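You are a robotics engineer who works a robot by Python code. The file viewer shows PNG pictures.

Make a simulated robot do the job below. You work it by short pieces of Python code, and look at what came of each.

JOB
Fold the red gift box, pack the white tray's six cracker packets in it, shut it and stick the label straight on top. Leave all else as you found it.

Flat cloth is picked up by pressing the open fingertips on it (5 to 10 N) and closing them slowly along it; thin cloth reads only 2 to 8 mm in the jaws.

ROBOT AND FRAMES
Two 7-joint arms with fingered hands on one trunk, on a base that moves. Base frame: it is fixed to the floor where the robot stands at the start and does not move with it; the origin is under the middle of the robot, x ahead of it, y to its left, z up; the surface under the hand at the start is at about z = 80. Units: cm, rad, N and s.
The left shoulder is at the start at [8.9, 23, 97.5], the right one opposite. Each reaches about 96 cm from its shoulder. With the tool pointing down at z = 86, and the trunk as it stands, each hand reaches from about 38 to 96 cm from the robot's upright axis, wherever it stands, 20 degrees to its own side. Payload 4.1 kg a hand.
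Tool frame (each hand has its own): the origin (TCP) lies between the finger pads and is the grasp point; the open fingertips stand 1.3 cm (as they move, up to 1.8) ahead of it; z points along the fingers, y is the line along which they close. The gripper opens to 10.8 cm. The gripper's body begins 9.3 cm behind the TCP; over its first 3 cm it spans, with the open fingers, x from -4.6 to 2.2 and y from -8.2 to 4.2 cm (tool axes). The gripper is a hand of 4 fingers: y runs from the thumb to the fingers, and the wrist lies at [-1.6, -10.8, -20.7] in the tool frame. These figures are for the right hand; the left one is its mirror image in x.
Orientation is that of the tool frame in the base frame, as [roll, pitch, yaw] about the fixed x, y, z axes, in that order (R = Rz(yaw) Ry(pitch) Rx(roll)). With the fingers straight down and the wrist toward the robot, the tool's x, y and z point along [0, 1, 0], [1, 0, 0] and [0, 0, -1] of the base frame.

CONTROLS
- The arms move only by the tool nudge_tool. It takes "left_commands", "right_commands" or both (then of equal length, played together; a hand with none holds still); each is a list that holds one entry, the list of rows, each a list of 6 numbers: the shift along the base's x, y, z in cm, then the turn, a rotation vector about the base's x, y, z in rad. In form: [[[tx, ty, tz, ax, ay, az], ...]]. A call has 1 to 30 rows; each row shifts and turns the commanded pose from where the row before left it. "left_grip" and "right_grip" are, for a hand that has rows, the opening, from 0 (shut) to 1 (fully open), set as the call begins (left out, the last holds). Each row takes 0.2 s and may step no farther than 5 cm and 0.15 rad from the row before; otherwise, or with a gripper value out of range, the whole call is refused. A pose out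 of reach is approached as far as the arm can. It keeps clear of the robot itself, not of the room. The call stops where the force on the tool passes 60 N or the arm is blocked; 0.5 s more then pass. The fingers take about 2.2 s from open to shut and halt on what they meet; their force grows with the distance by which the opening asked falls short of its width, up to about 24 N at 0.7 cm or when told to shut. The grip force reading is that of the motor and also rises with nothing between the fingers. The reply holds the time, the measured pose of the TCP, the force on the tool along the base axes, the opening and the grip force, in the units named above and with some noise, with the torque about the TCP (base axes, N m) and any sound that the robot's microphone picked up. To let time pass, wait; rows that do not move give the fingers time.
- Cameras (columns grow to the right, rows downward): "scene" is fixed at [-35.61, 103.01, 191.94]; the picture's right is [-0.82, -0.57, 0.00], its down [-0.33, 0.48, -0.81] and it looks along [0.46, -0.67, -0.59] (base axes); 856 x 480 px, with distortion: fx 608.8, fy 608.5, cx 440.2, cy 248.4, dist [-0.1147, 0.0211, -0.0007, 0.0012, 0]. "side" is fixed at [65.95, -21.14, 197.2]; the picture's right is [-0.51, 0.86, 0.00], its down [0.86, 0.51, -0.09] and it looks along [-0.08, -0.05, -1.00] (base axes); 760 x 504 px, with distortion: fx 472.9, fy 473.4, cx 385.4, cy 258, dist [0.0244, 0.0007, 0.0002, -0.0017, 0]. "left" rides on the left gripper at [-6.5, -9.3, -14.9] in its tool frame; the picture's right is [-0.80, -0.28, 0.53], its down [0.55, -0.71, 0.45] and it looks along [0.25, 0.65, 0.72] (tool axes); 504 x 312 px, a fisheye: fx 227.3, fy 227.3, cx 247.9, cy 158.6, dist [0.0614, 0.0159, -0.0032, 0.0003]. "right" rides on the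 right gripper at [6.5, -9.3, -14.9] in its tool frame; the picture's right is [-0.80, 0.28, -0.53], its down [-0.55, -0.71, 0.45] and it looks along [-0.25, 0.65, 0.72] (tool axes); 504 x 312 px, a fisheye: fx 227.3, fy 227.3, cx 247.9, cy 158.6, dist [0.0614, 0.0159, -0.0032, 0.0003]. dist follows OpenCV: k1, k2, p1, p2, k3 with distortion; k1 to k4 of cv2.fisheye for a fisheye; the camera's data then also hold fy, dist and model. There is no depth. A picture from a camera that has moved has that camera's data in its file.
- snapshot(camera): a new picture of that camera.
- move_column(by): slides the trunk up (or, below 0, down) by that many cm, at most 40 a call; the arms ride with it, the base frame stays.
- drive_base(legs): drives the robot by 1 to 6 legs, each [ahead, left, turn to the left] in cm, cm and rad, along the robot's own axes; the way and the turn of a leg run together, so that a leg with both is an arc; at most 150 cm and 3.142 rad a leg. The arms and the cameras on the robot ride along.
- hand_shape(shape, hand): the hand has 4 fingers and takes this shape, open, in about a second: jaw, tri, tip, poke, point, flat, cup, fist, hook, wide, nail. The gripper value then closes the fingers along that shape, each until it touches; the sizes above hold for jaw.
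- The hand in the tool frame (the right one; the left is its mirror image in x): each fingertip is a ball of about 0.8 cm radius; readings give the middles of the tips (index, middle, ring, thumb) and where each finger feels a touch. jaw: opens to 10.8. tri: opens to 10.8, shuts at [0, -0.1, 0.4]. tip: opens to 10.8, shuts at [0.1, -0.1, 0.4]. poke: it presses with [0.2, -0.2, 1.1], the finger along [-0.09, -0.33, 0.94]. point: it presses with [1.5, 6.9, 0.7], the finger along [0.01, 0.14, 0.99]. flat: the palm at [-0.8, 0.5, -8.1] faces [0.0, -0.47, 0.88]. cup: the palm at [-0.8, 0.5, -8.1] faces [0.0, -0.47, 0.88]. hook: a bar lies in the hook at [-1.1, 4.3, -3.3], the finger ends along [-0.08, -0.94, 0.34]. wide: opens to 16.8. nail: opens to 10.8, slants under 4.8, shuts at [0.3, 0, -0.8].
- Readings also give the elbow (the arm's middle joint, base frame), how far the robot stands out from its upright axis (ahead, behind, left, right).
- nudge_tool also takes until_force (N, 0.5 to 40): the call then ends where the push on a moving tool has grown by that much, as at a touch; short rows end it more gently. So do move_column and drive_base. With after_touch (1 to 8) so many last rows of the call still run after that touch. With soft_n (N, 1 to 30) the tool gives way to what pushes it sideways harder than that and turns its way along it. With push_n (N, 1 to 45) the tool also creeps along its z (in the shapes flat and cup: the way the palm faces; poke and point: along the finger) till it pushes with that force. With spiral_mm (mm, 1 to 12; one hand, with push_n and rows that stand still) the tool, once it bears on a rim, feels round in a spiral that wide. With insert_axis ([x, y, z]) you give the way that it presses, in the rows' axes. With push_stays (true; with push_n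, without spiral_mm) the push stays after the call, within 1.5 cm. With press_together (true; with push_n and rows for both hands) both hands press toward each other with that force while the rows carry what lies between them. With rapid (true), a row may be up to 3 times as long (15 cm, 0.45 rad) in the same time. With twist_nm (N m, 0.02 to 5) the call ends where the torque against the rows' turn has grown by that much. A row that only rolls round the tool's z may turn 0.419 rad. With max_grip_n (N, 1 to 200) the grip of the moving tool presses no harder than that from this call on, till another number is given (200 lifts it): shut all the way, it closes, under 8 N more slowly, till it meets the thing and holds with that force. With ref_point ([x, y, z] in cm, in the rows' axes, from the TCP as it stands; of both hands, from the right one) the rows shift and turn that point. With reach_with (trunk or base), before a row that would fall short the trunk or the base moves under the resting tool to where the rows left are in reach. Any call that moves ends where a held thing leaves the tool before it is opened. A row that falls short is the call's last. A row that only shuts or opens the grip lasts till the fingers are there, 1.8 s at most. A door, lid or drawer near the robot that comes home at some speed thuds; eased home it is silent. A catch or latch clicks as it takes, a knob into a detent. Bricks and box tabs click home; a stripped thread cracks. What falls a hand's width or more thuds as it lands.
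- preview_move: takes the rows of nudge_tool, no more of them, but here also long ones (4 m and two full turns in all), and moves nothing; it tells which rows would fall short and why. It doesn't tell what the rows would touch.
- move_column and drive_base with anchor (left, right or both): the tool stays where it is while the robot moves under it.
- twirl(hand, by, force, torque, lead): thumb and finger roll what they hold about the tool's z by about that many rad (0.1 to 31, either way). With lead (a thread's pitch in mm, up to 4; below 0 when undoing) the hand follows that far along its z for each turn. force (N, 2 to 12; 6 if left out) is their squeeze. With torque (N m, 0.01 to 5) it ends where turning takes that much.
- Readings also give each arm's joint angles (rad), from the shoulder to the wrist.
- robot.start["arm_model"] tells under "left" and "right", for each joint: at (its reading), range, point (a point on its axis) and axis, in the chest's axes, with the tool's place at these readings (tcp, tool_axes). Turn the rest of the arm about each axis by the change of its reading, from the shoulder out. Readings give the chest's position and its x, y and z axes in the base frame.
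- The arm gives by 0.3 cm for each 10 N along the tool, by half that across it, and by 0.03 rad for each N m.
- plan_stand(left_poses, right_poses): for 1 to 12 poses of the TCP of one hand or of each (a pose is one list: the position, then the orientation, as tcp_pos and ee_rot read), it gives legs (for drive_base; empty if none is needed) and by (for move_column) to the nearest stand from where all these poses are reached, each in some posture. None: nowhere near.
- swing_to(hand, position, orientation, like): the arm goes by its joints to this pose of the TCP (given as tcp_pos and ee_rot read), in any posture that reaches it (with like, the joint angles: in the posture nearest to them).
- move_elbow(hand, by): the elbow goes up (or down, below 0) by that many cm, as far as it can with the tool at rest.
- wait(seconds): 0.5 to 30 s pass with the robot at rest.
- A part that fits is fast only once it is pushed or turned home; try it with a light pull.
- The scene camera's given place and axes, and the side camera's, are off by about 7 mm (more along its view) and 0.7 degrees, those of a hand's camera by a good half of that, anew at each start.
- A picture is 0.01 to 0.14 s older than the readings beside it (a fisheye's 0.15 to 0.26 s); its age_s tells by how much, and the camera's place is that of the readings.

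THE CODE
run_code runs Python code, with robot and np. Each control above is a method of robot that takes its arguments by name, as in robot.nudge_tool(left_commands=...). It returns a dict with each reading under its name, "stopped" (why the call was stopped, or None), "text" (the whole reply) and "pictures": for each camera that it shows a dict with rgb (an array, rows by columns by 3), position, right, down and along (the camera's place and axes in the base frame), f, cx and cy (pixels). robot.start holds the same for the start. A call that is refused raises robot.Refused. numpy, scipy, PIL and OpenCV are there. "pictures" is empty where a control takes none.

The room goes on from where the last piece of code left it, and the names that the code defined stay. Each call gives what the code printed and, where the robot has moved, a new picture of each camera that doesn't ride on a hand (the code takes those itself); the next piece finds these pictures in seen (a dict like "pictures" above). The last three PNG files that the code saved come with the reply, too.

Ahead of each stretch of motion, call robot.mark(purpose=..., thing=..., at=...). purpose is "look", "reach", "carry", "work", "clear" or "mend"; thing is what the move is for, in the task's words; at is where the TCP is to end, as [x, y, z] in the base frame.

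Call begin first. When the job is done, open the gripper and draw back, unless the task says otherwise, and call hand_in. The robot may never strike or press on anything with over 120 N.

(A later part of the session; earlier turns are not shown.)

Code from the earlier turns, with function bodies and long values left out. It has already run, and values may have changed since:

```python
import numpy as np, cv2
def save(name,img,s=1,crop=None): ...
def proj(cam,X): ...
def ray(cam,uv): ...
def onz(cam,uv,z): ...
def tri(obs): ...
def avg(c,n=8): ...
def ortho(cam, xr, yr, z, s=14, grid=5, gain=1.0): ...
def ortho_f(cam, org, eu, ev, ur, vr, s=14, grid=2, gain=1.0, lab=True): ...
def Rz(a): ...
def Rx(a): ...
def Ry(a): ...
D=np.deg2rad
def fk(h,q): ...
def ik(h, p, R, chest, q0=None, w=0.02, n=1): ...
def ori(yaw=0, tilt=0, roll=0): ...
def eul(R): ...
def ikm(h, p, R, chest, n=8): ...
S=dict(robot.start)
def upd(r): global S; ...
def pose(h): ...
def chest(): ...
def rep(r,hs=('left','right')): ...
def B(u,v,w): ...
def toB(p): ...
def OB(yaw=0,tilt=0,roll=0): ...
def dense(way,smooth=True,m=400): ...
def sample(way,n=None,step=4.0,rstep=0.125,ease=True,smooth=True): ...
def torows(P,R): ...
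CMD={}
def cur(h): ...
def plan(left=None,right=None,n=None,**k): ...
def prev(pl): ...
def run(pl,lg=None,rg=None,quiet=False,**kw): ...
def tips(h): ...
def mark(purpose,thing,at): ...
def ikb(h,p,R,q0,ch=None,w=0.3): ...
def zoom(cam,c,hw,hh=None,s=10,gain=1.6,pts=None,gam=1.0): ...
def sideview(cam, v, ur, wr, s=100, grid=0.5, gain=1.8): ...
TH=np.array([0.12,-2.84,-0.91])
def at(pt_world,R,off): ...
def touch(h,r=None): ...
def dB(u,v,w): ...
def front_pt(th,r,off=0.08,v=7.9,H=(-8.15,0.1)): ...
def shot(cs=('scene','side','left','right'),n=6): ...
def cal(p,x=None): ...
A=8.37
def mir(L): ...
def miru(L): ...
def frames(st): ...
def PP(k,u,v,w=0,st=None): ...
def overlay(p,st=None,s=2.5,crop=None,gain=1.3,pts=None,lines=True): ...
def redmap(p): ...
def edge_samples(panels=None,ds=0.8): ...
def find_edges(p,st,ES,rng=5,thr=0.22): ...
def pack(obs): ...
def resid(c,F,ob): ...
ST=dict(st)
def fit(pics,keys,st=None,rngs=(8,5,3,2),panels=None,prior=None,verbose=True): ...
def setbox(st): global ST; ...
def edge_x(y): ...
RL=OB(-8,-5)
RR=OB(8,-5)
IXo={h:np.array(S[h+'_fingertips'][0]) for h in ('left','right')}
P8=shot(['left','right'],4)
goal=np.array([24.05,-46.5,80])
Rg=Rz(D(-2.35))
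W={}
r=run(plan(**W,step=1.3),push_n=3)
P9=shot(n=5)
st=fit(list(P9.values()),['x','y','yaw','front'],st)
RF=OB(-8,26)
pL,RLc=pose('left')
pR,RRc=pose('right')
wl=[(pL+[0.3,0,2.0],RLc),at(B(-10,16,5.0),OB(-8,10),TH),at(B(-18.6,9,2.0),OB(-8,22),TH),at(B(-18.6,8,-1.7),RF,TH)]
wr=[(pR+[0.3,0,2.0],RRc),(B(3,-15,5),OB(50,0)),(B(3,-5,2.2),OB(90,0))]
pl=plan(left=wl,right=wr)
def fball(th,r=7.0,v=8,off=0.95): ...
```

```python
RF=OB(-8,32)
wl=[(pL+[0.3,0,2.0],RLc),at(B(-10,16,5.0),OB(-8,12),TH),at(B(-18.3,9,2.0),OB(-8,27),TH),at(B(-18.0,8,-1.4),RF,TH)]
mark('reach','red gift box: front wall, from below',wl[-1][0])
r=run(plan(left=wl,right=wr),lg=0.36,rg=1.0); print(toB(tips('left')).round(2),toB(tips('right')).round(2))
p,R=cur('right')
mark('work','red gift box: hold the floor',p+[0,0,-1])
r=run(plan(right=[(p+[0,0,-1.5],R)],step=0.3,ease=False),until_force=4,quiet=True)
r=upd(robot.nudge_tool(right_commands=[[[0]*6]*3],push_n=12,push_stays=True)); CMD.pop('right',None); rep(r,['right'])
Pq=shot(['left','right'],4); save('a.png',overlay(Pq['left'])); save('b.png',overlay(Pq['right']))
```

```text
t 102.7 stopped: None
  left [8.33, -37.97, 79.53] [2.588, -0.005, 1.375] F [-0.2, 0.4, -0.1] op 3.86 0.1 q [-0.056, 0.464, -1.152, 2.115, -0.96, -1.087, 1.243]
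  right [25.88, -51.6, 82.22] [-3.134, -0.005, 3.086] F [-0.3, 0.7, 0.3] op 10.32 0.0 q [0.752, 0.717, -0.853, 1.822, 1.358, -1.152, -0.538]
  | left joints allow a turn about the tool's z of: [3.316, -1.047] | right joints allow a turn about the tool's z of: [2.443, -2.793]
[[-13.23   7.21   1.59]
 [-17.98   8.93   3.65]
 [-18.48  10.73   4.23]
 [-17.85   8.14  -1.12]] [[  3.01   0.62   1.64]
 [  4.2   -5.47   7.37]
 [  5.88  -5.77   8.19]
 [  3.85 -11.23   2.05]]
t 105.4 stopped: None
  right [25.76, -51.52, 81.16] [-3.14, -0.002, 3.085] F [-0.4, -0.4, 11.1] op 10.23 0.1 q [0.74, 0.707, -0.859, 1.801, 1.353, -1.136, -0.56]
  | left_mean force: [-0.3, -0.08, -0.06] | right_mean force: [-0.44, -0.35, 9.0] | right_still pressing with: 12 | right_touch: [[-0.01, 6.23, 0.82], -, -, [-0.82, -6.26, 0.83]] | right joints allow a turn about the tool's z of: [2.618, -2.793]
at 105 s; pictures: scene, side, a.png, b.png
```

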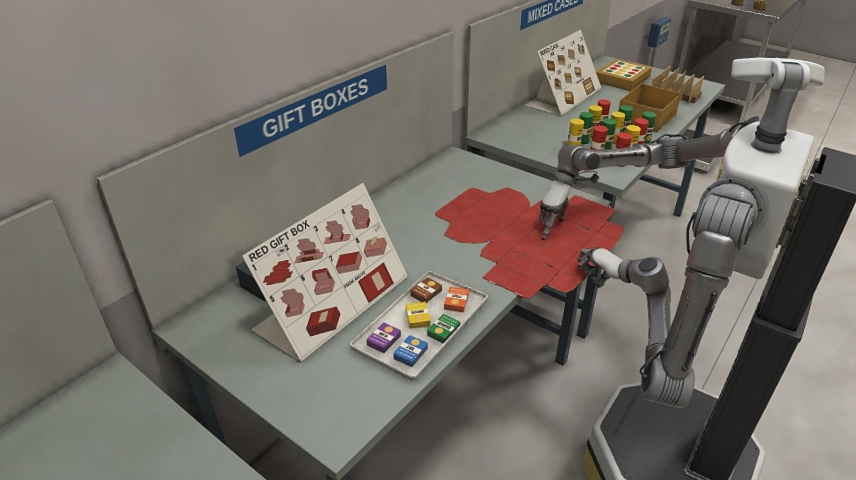

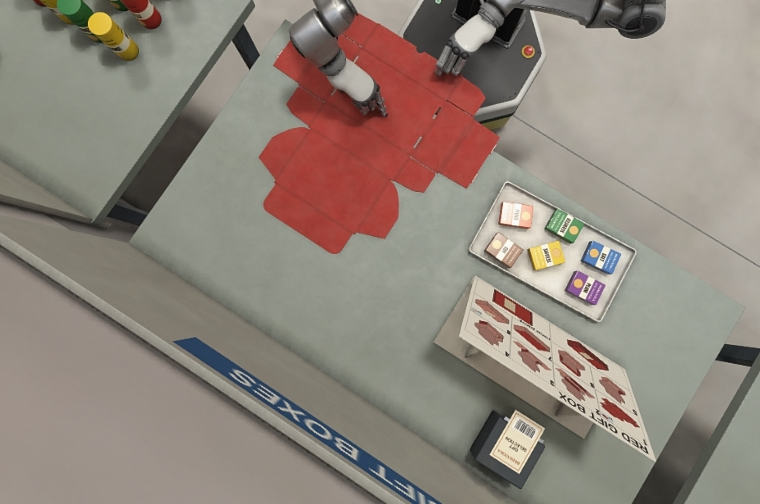

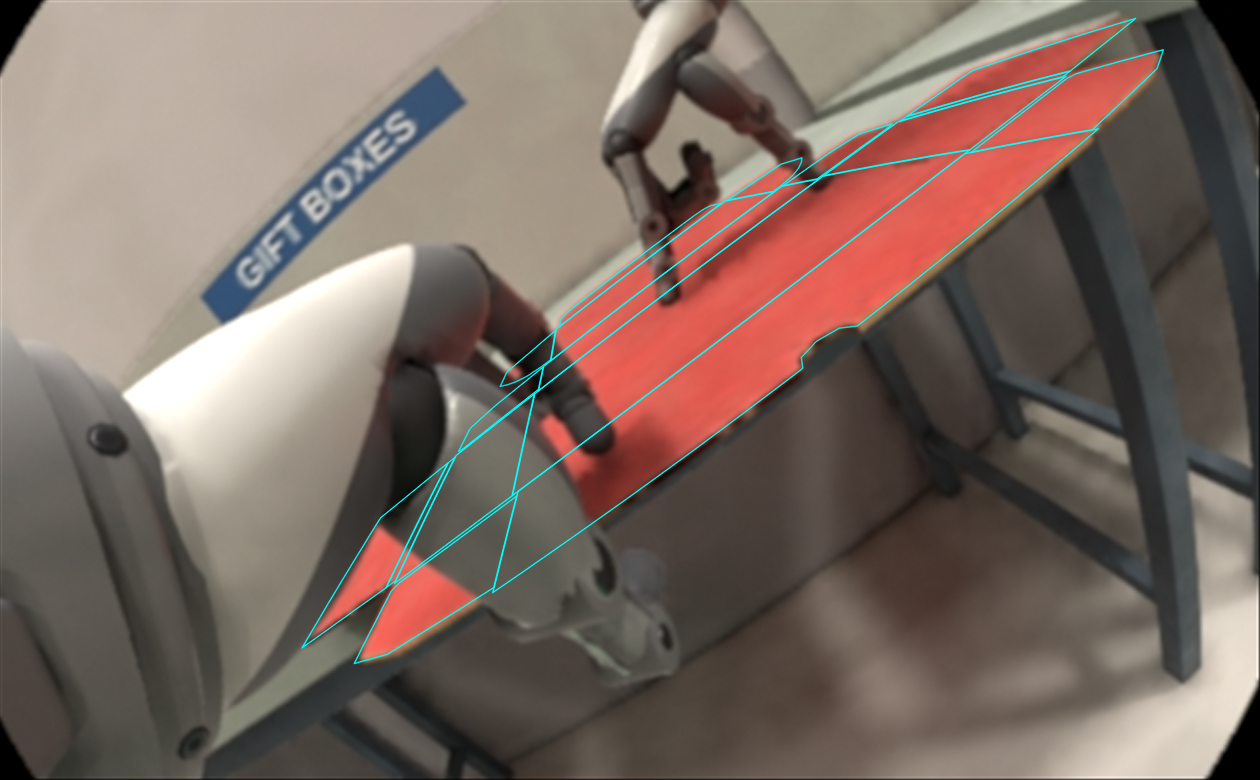

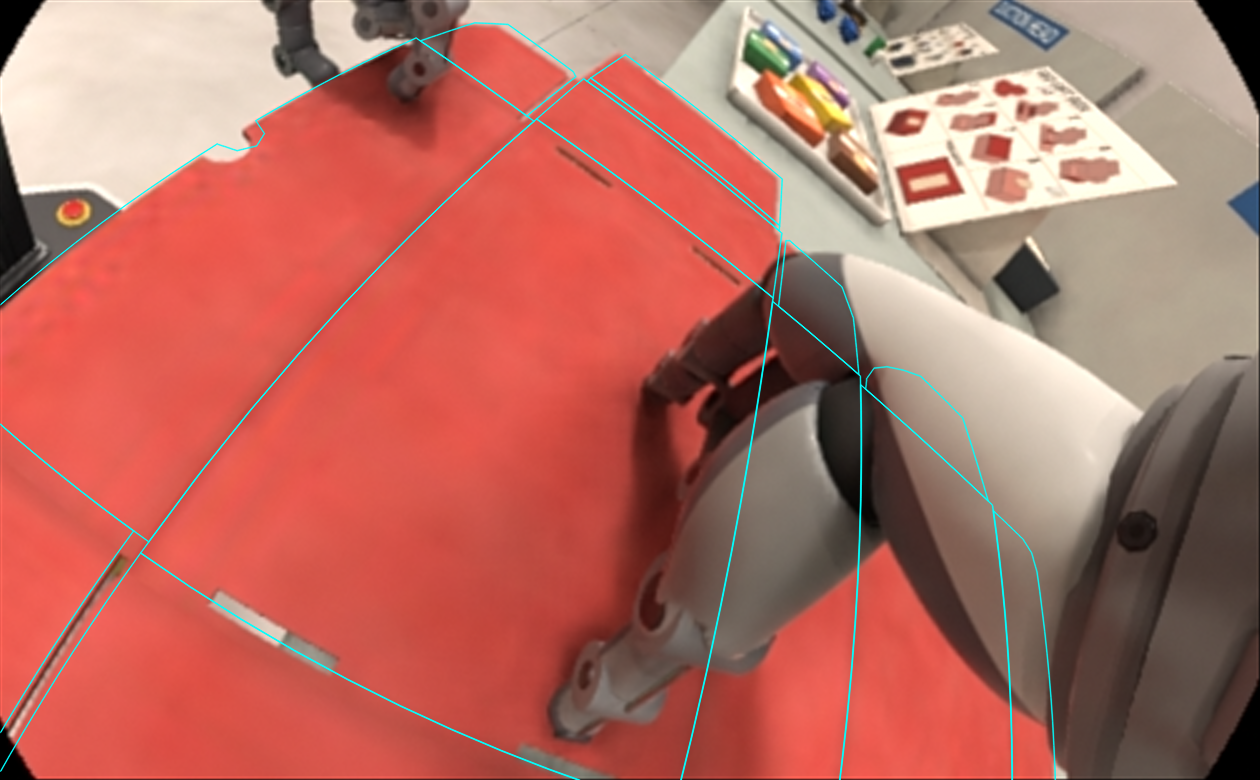

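```python
way=[at(B(-15.6,8,-1.35),RF,TH)]+[at(fball(th,7.1 if th<25 else 6.8),RF,TH) for th in (5,15,25,35,45,55)]
mark('work','red gift box: fold the front wall up',at(fball(115,6.5),RF,TH)[0])
r=run(plan(left=way,step=1.2)); print(toB(tips('left')).round(2),touch('left',r))
Pq=shot(['left','right','side','scene'],3)
st=fit(list(Pq.values()),['x','y','yaw','front','eFL','eFR'],dict(ST,front=55))
save('a.png',overlay(Pq['left'],st)); save('b.png',overlay(Pq['right'],st))
```

```text
t 108.0 stopped: None
  left [13.18, -38.18, 85.94] [2.587, -0.005, 1.375] F [-4.6, 2.3, -2.9] op 3.94 0.0 q [0.082, 0.412, -1.086, 2.232, -0.75, -1.223, 1.049]
  | left_touch: [-, -, -, [0.01, -2.13, -1.21]] | right_still pressing with: 12 | right_touch: [[-0.15, 6.37, 0.69], -, -, [-0.46, -6.63, 0.94]] | left joints allow a turn about the tool's z of: [2.967, -1.047]
[[ -8.38   7.25   8.  ]
 [-13.13   8.97  10.06]
 [-13.63  10.77  10.63]
 [-13.     8.18   5.29]] [None, None, None, [-12.65, 8.0, 5.85]]
[39, 14, 160, 127] {'x': np.float64(23.29), 'y': np.float64(-46.23), 'yaw': np.float64(-4.29), 'front': np.float64(26.83), 'eFL': np.float64(-18.45), 'eFR': np.float64(-0.0)} res 0.23
at 108 s; pictures: scene, side, a.png, b.png
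```

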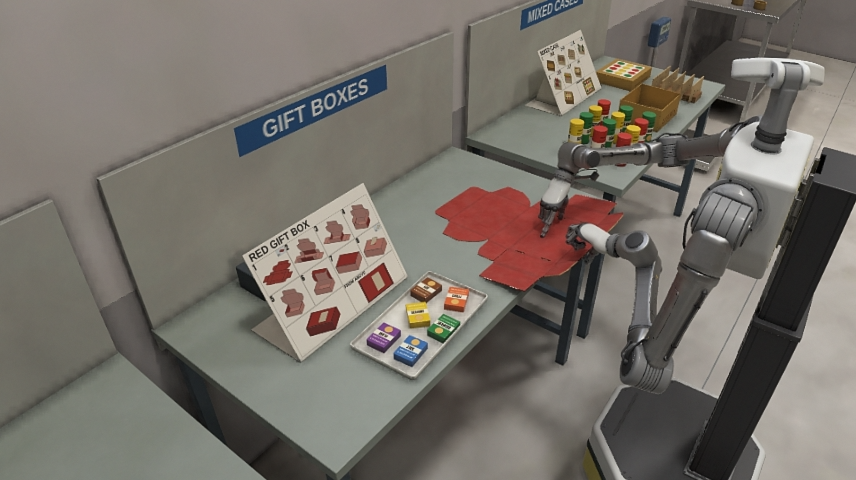

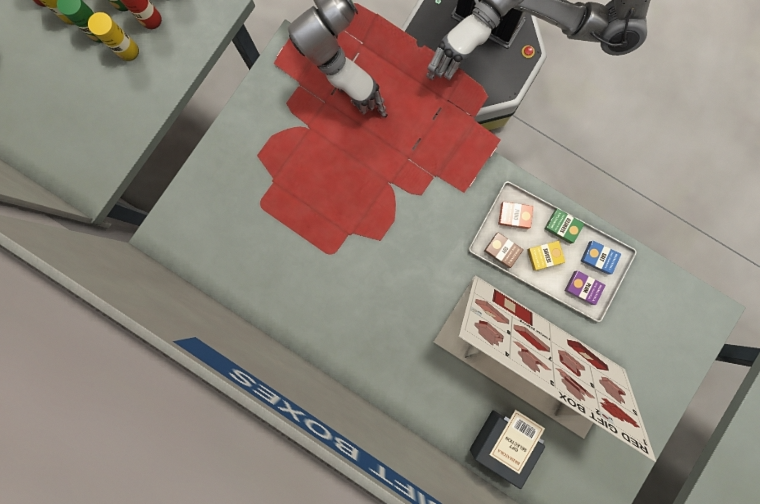

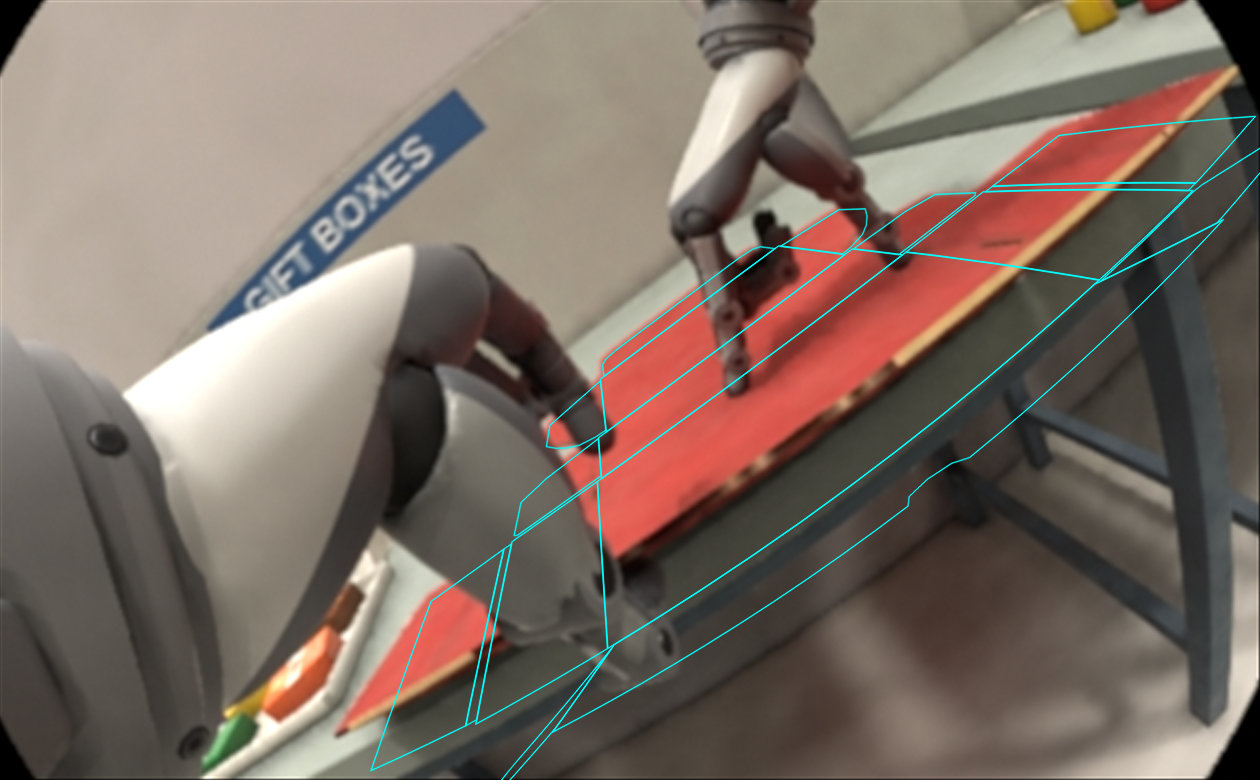

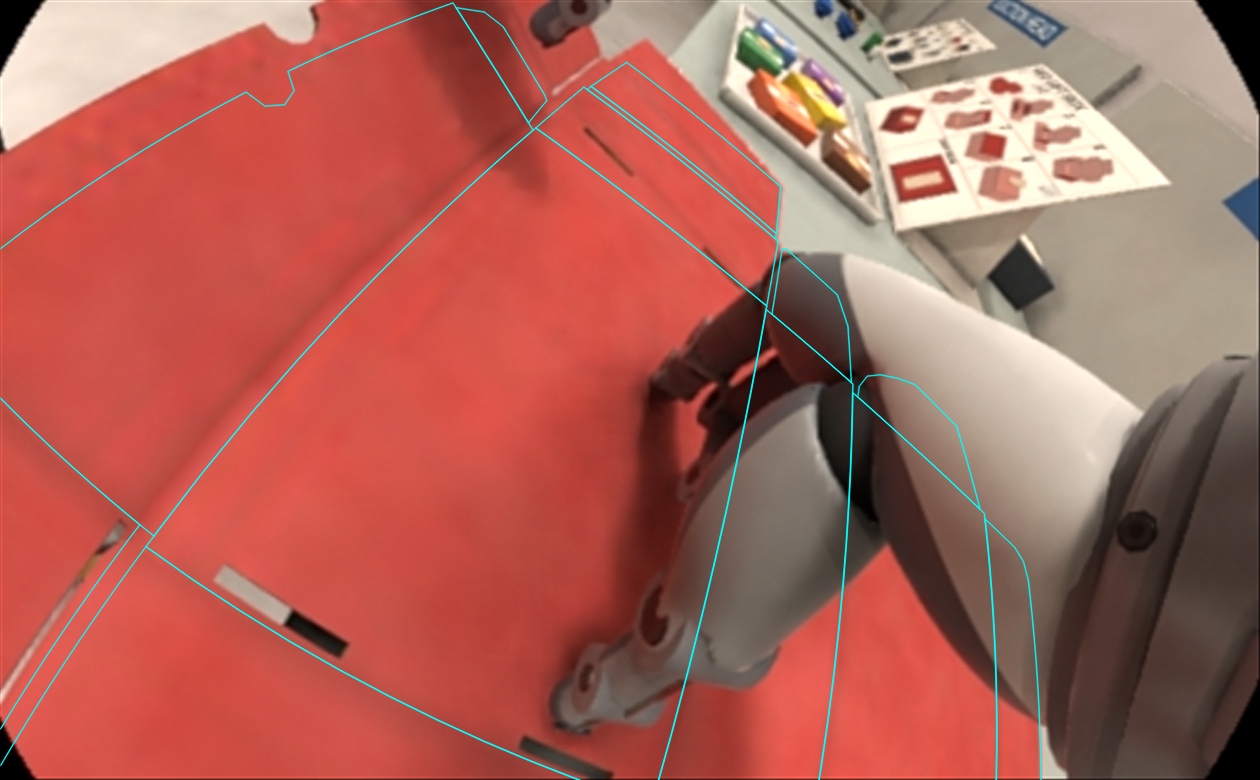

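```python
mark('work','red gift box: hold the floor',pose('right')[0])
r=upd(robot.nudge_tool(right_commands=[[[0]*6]*5],push_n=25,push_stays=True)); CMD.pop('right',None); rep(r); print(r['right_fingertips'])
Pq=shot(['left','right','side','scene'],3)
st=fit(list(Pq.values()),['x','y','yaw'],dict(ST,front=55,yaw=-4.3),panels=['lid','tuck','dL','dR','eBL','eBR','iL','iR','back'])
save('a.png',overlay(Pq['left'],st)); save('b.png',overlay(Pq['right'],st)); save('c.png',overlay(Pq['scene'],st,6,(420,170,650,320)))
```

```text
t 109.5 stopped: None
  left [13.26, -38.17, 85.85] [2.582, -0.005, 1.376] F [-1.2, 1.2, -5.8] op 3.77 0.1 q [0.082, 0.412, -1.084, 2.227, -0.754, -1.218, 1.052]
  right [26.0, -51.42, 81.64] [-3.134, 0.004, 3.072] F [2.8, -2.1, 22.3] op 10.29 0.0 q [0.745, 0.71, -0.859, 1.81, 1.337, -1.138, -0.534]
  | left_mean force: [-3.02, 1.56, -5.31] | left_touch: [-, -, -, [0.15, -2.08, -1.02]] | right_mean force: [3.73, -2.02, 21.09] | right_still pressing with: 25 | right_touch: [[0.07, 6.4, 0.74], -, -, [-0.43, -6.8, 0.85]] | right joints allow a turn about the tool's z of: [2.094, -2.793]
[[0.0, 6.36, 0.2], [-1.03, -0.39, -5.15], [-2.71, -0.69, -5.98], [-0.71, -6.01, 0.18]]
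[42, 14, 158, 124] {'x': np.float64(23.26), 'y': np.float64(-46.24), 'yaw': np.float64(-4.18)} res 0.21
at 109 s; pictures: scene, side, a.png, b.png, c.png
```

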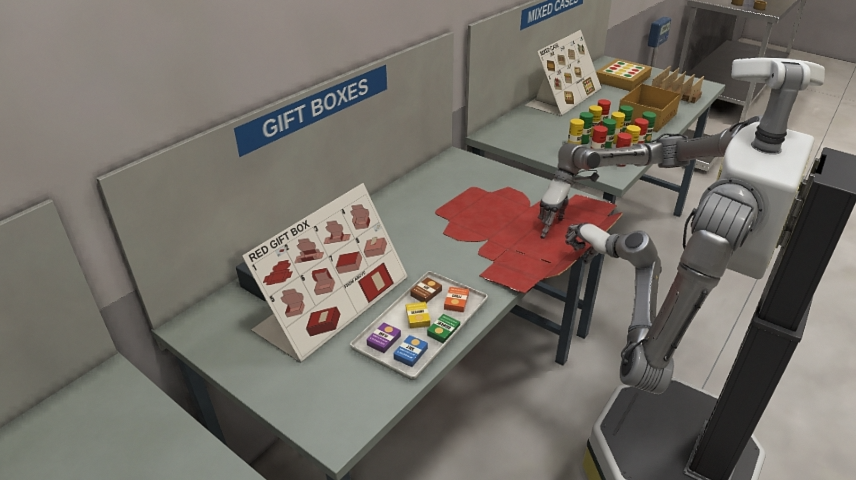

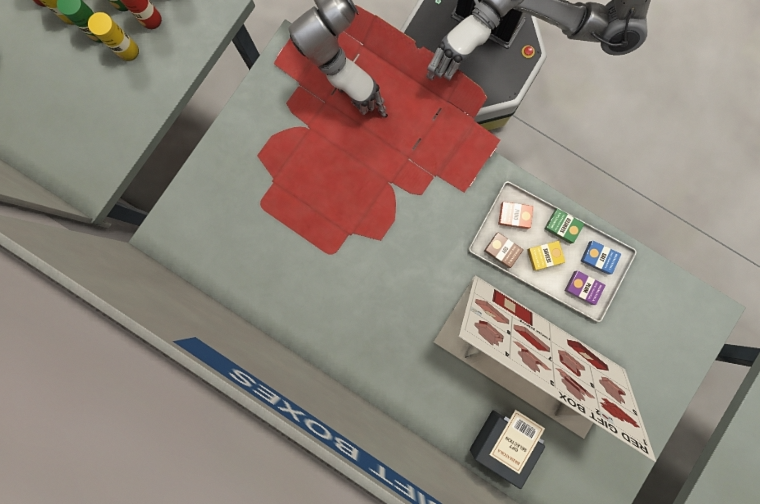

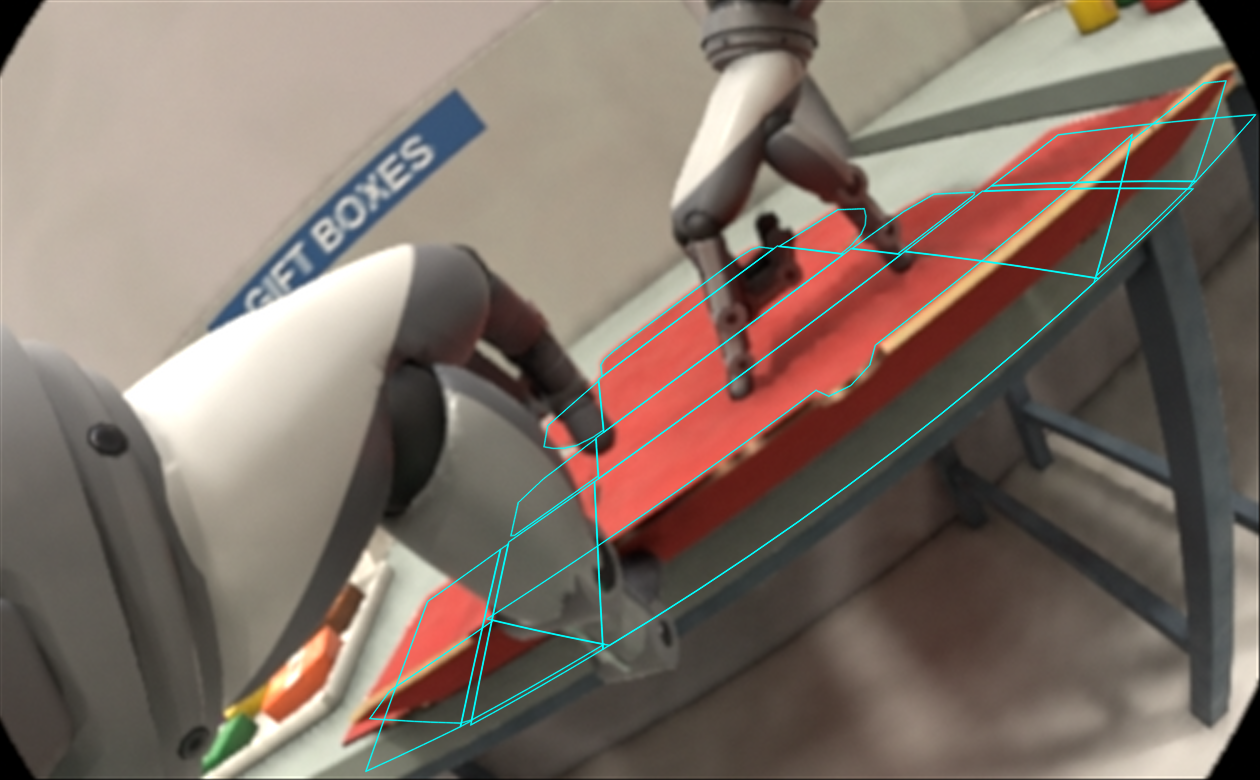

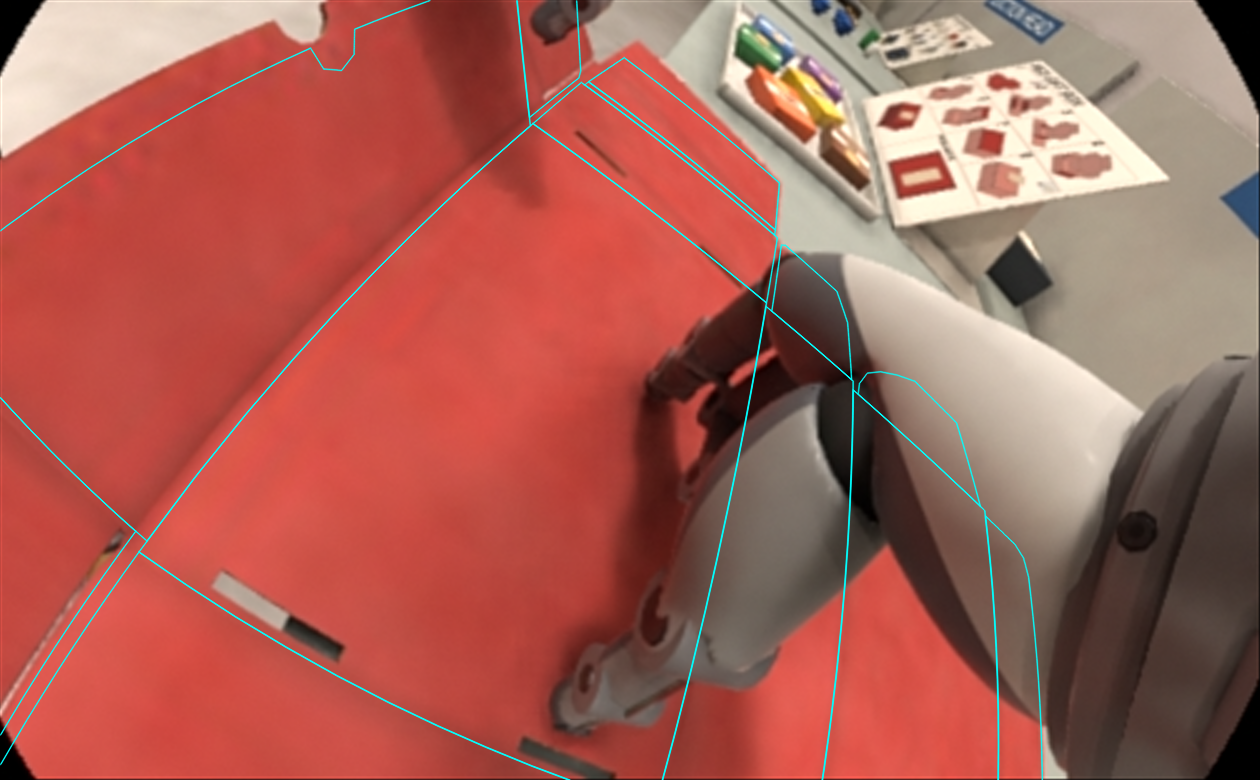

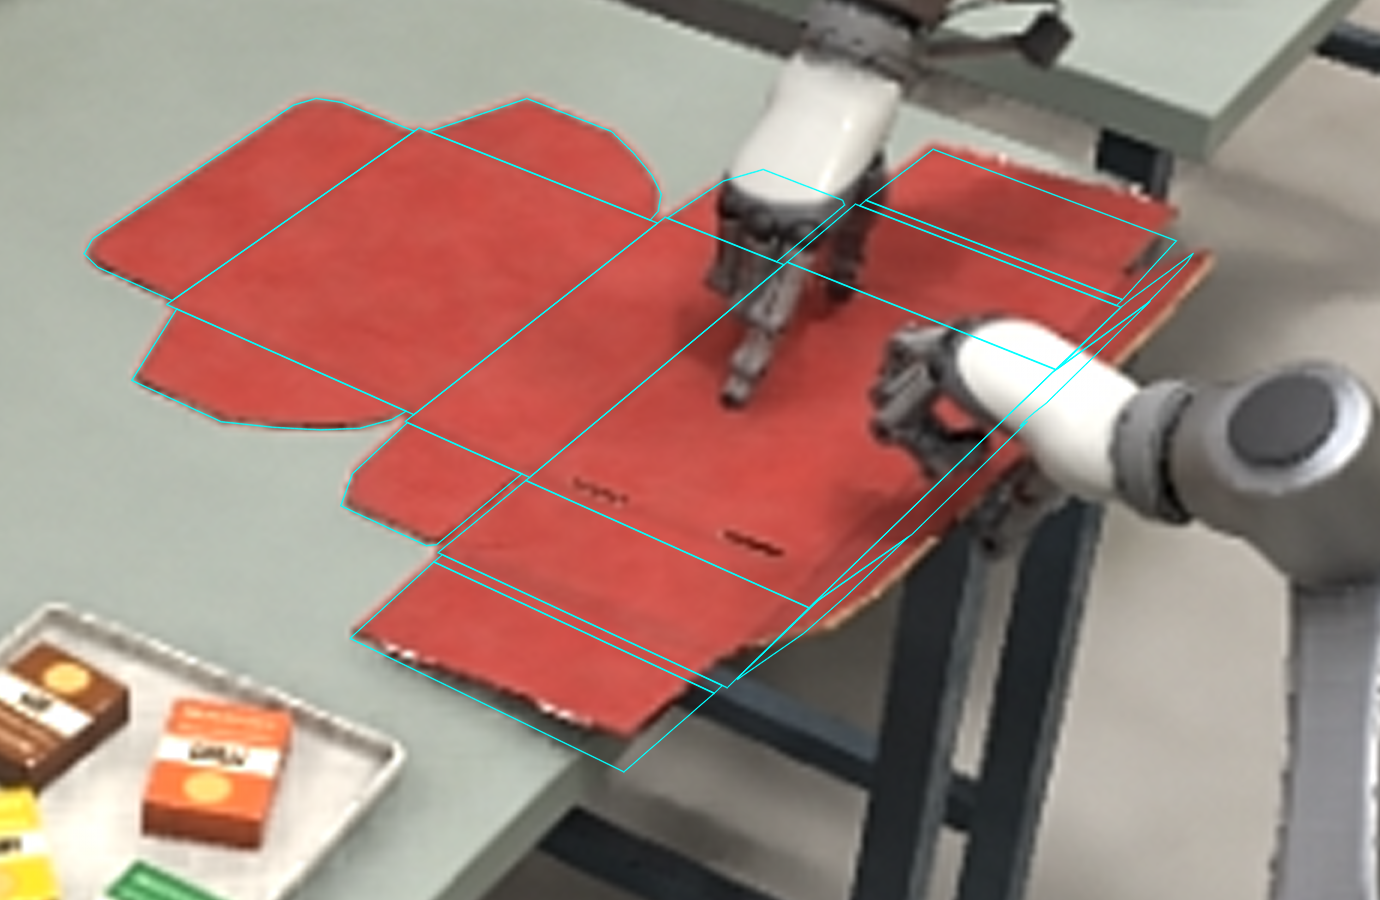

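```python
setbox(dict(st,front=0)); RF=cur('left')[1]
way=[at(fball(th,6.9,v=7.6),RF,TH) for th in (65,75,85,95,105,115,122)]
mark('work','red gift box: fold the front wall up',way[-1][0])
r=run(plan(left=way,step=1.0),quiet=True)
r=upd(robot.wait(seconds=0.5)); rep(r); print(toB(tips('left')).round(2),touch('left',r))
Pq=shot(['left','right','side','scene'],3)
st=fit(list(Pq.values()),['x','y','yaw','front','eFL','eFR'],dict(ST,front=120))
save('a.png',overlay(Pq['left'],st)); save('b.png',overlay(Pq['right'],st)); save('c.png',overlay(Pq['scene'],st,6,(420,170,650,320)))
```

```text
t 112.7 stopped: None
  left [21.13, -38.85, 87.5] [2.586, -0.002, 1.375] F [-1.8, -0.6, 2.1] op 3.81 0.1 q [0.246, 0.377, -0.979, 2.124, -0.571, -1.21, 1.023]
  right [25.93, -51.29, 81.15] [-3.132, 0.005, 3.085] F [2.3, 0.1, 23.8] op 10.22 0.1 q [0.745, 0.703, -0.866, 1.799, 1.339, -1.136, -0.553]
  | left_mean force: [-1.94, -0.48, 1.21] | left_touch: [-, -, -, [0.57, -2.24, -0.15]] | right_mean force: [1.27, -0.26, 24.69] | right_still pressing with: 25 | right_touch: [[-0.05, 6.35, 0.68], -, -, [-0.55, -6.53, 0.78]]
[[-0.8   6.88  9.56]
 [-5.59  8.51 11.61]
 [-6.13 10.3  12.18]
 [-5.43  7.6   6.8 ]] [None, None, None, [-4.56, 8.03, 6.45]]
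[72, 27, 278, 168] {'x': np.float64(23.4), 'y': np.float64(-46.09), 'yaw': np.float64(-5.19), 'front': np.float64(111.15), 'eFL': np.float64(9.14), 'eFR': np.float64(-0.88)} res 0.31
at 113 s; pictures: scene, side, a.png, b.png, c.png
```

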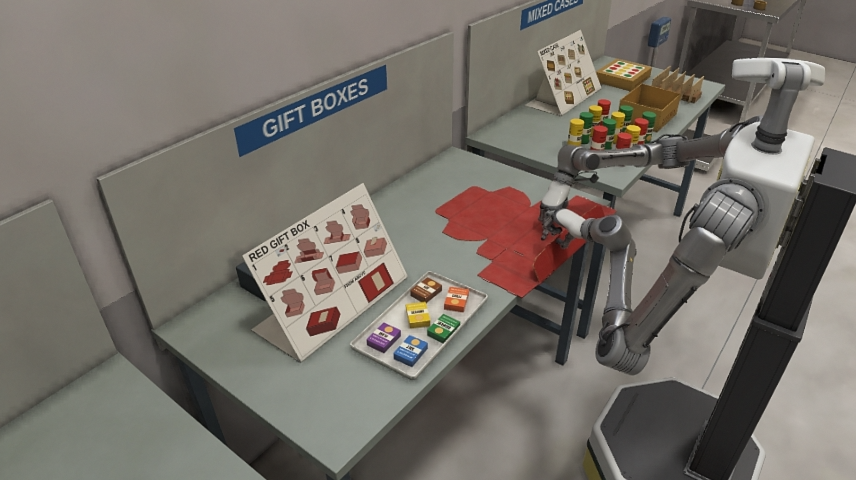

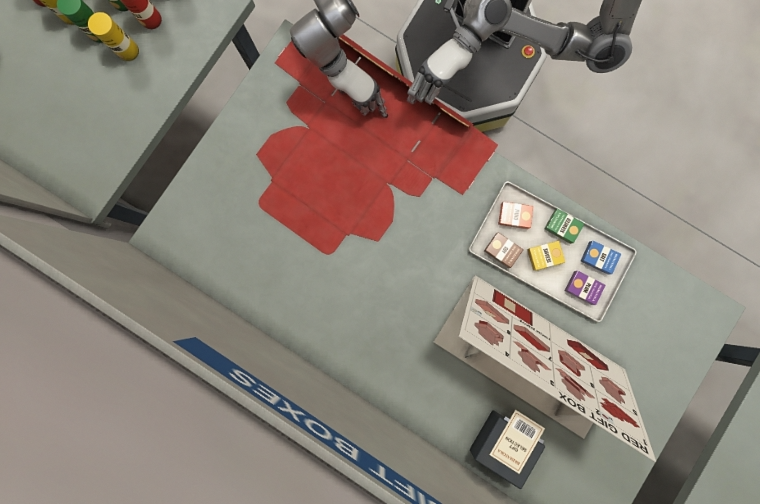

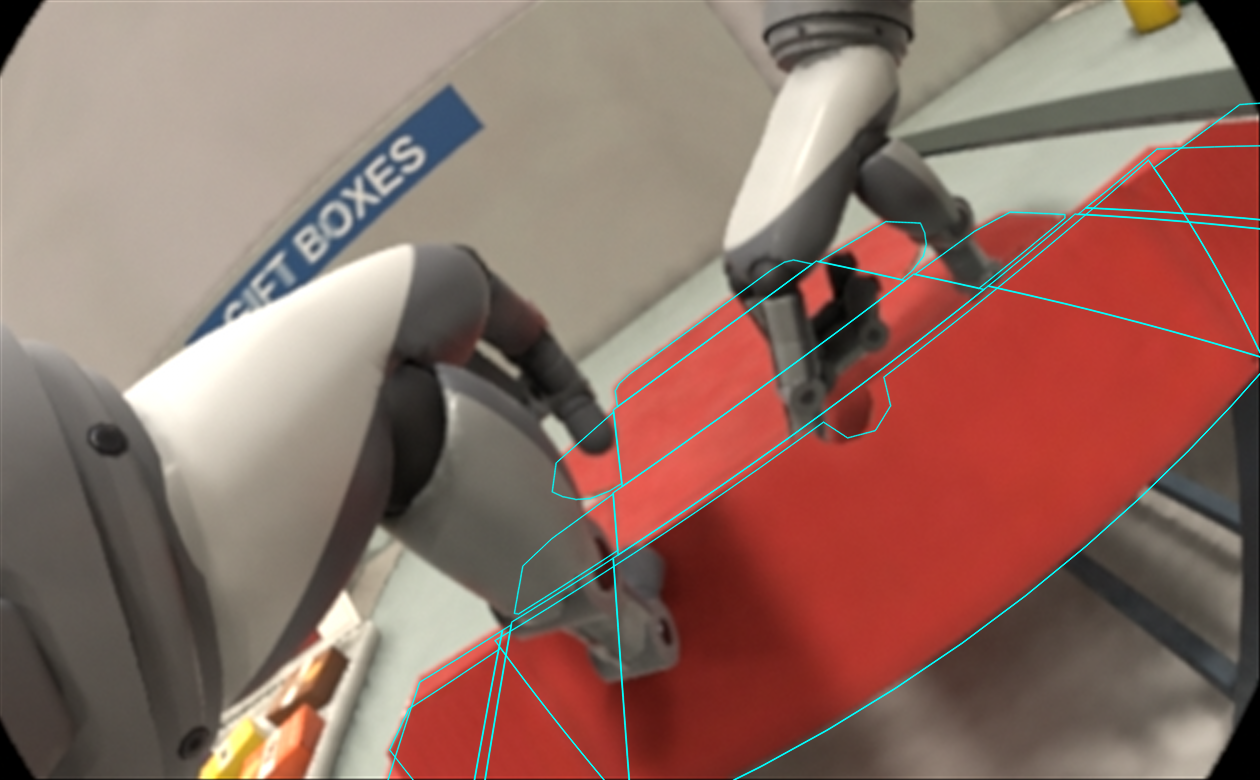

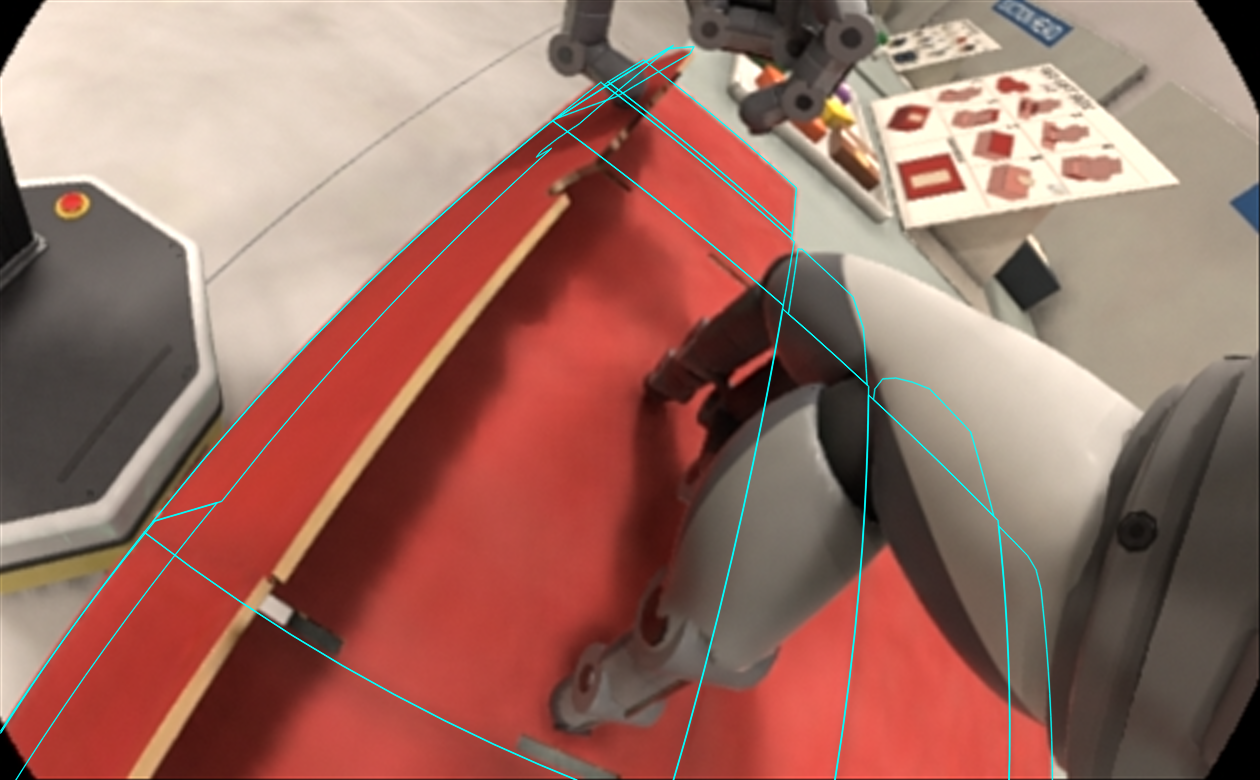

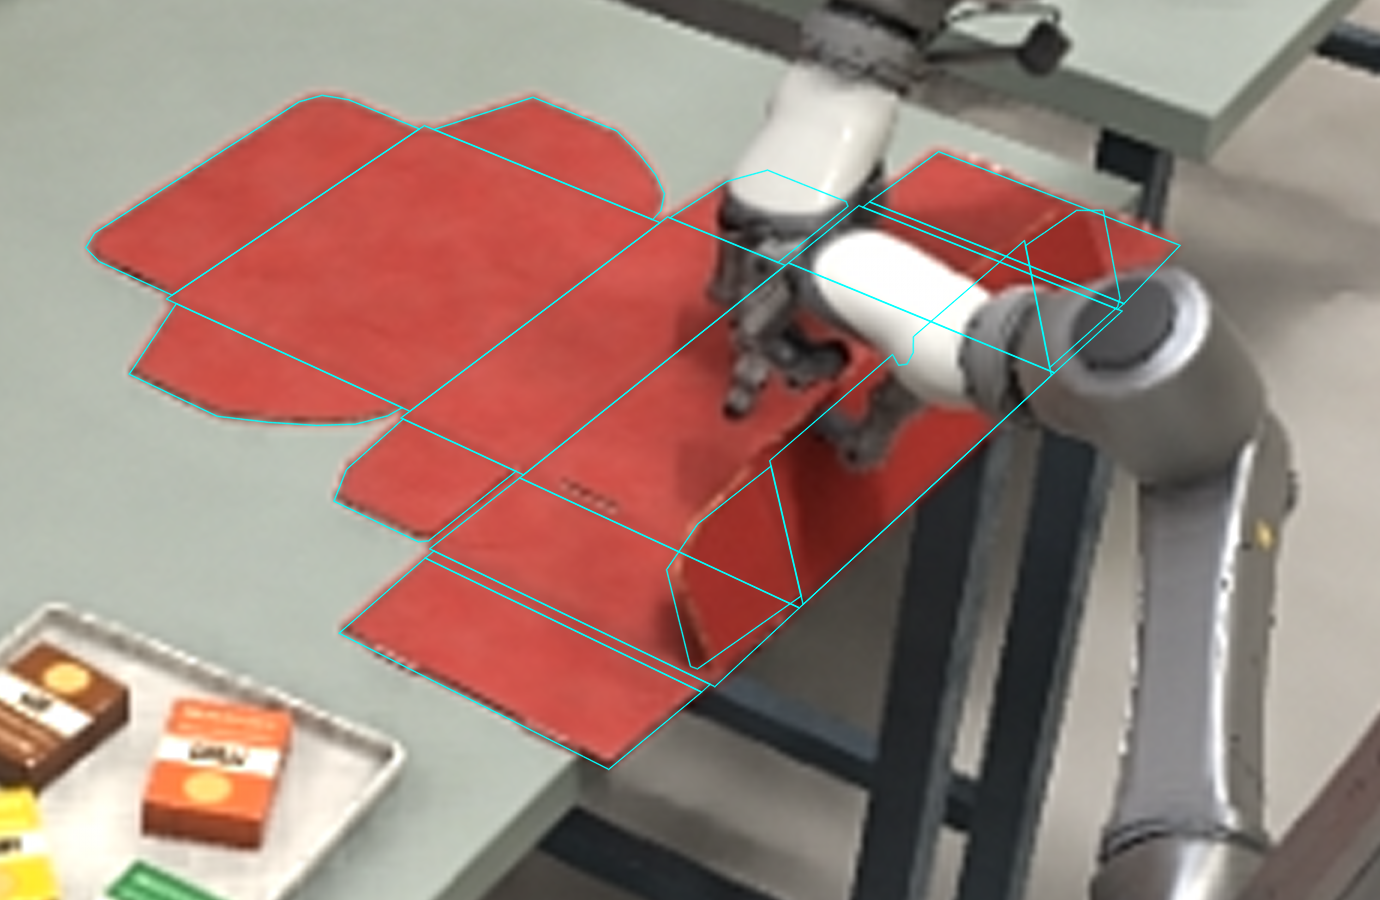

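```python
setbox(dict(st,front=120,eFL=0,eFR=0))
way=[at(fball(th,6.9,v=7.6),RF,TH) for th in (110,100,90,82)]
mark('clear','red gift box: front wall',way[-1][0])
r=run(plan(left=way,step=1.2),quiet=True)
r=upd(robot.wait(seconds=0.5)); rep(r); print(toB(tips('left')).round(2),touch('left',r))
Pq=shot(['left','right','side','scene'],3)
st=dict(ST,front=88)
save('a.png',overlay(Pq['left'],st)); save('b.png',overlay(Pq['right'],st)); save('c.png',overlay(Pq['scene'],st,6,(420,170,650,320)))
```

```text
t 115.4 stopped: None
  left [16.61, -38.2, 87.49] [2.587, -0.005, 1.377] F [-1.4, -0.1, -0.3] op 3.94 0.0 q [0.164, 0.398, -1.03, 2.215, -0.648, -1.244, 1.014]
  right [25.94, -51.31, 81.15] [-3.129, 0.005, 3.082] F [1.8, -1.0, 24.2] op 10.25 0.0 q [0.745, 0.705, -0.866, 1.799, 1.339, -1.138, -0.552]
  | left_mean force: [-1.74, 0.19, 0.05] | left_touch: [-, -, -, [0.6, -2.25, 0.0]] | right_mean force: [1.15, -0.99, 24.87] | right_still pressing with: 25 | right_touch: [[0.0, 6.34, 0.66], -, -, [-0.5, -6.6, 0.99]]
[[ -5.61   6.94   9.55]
 [-10.43   8.47  11.61]
 [-11.    10.24  12.18]
 [-10.29   7.63   6.74]] [None, None, None, [-9.32, 8.05, 6.31]]
at 115 s; pictures: scene, side, a.png, b.png, c.png
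```

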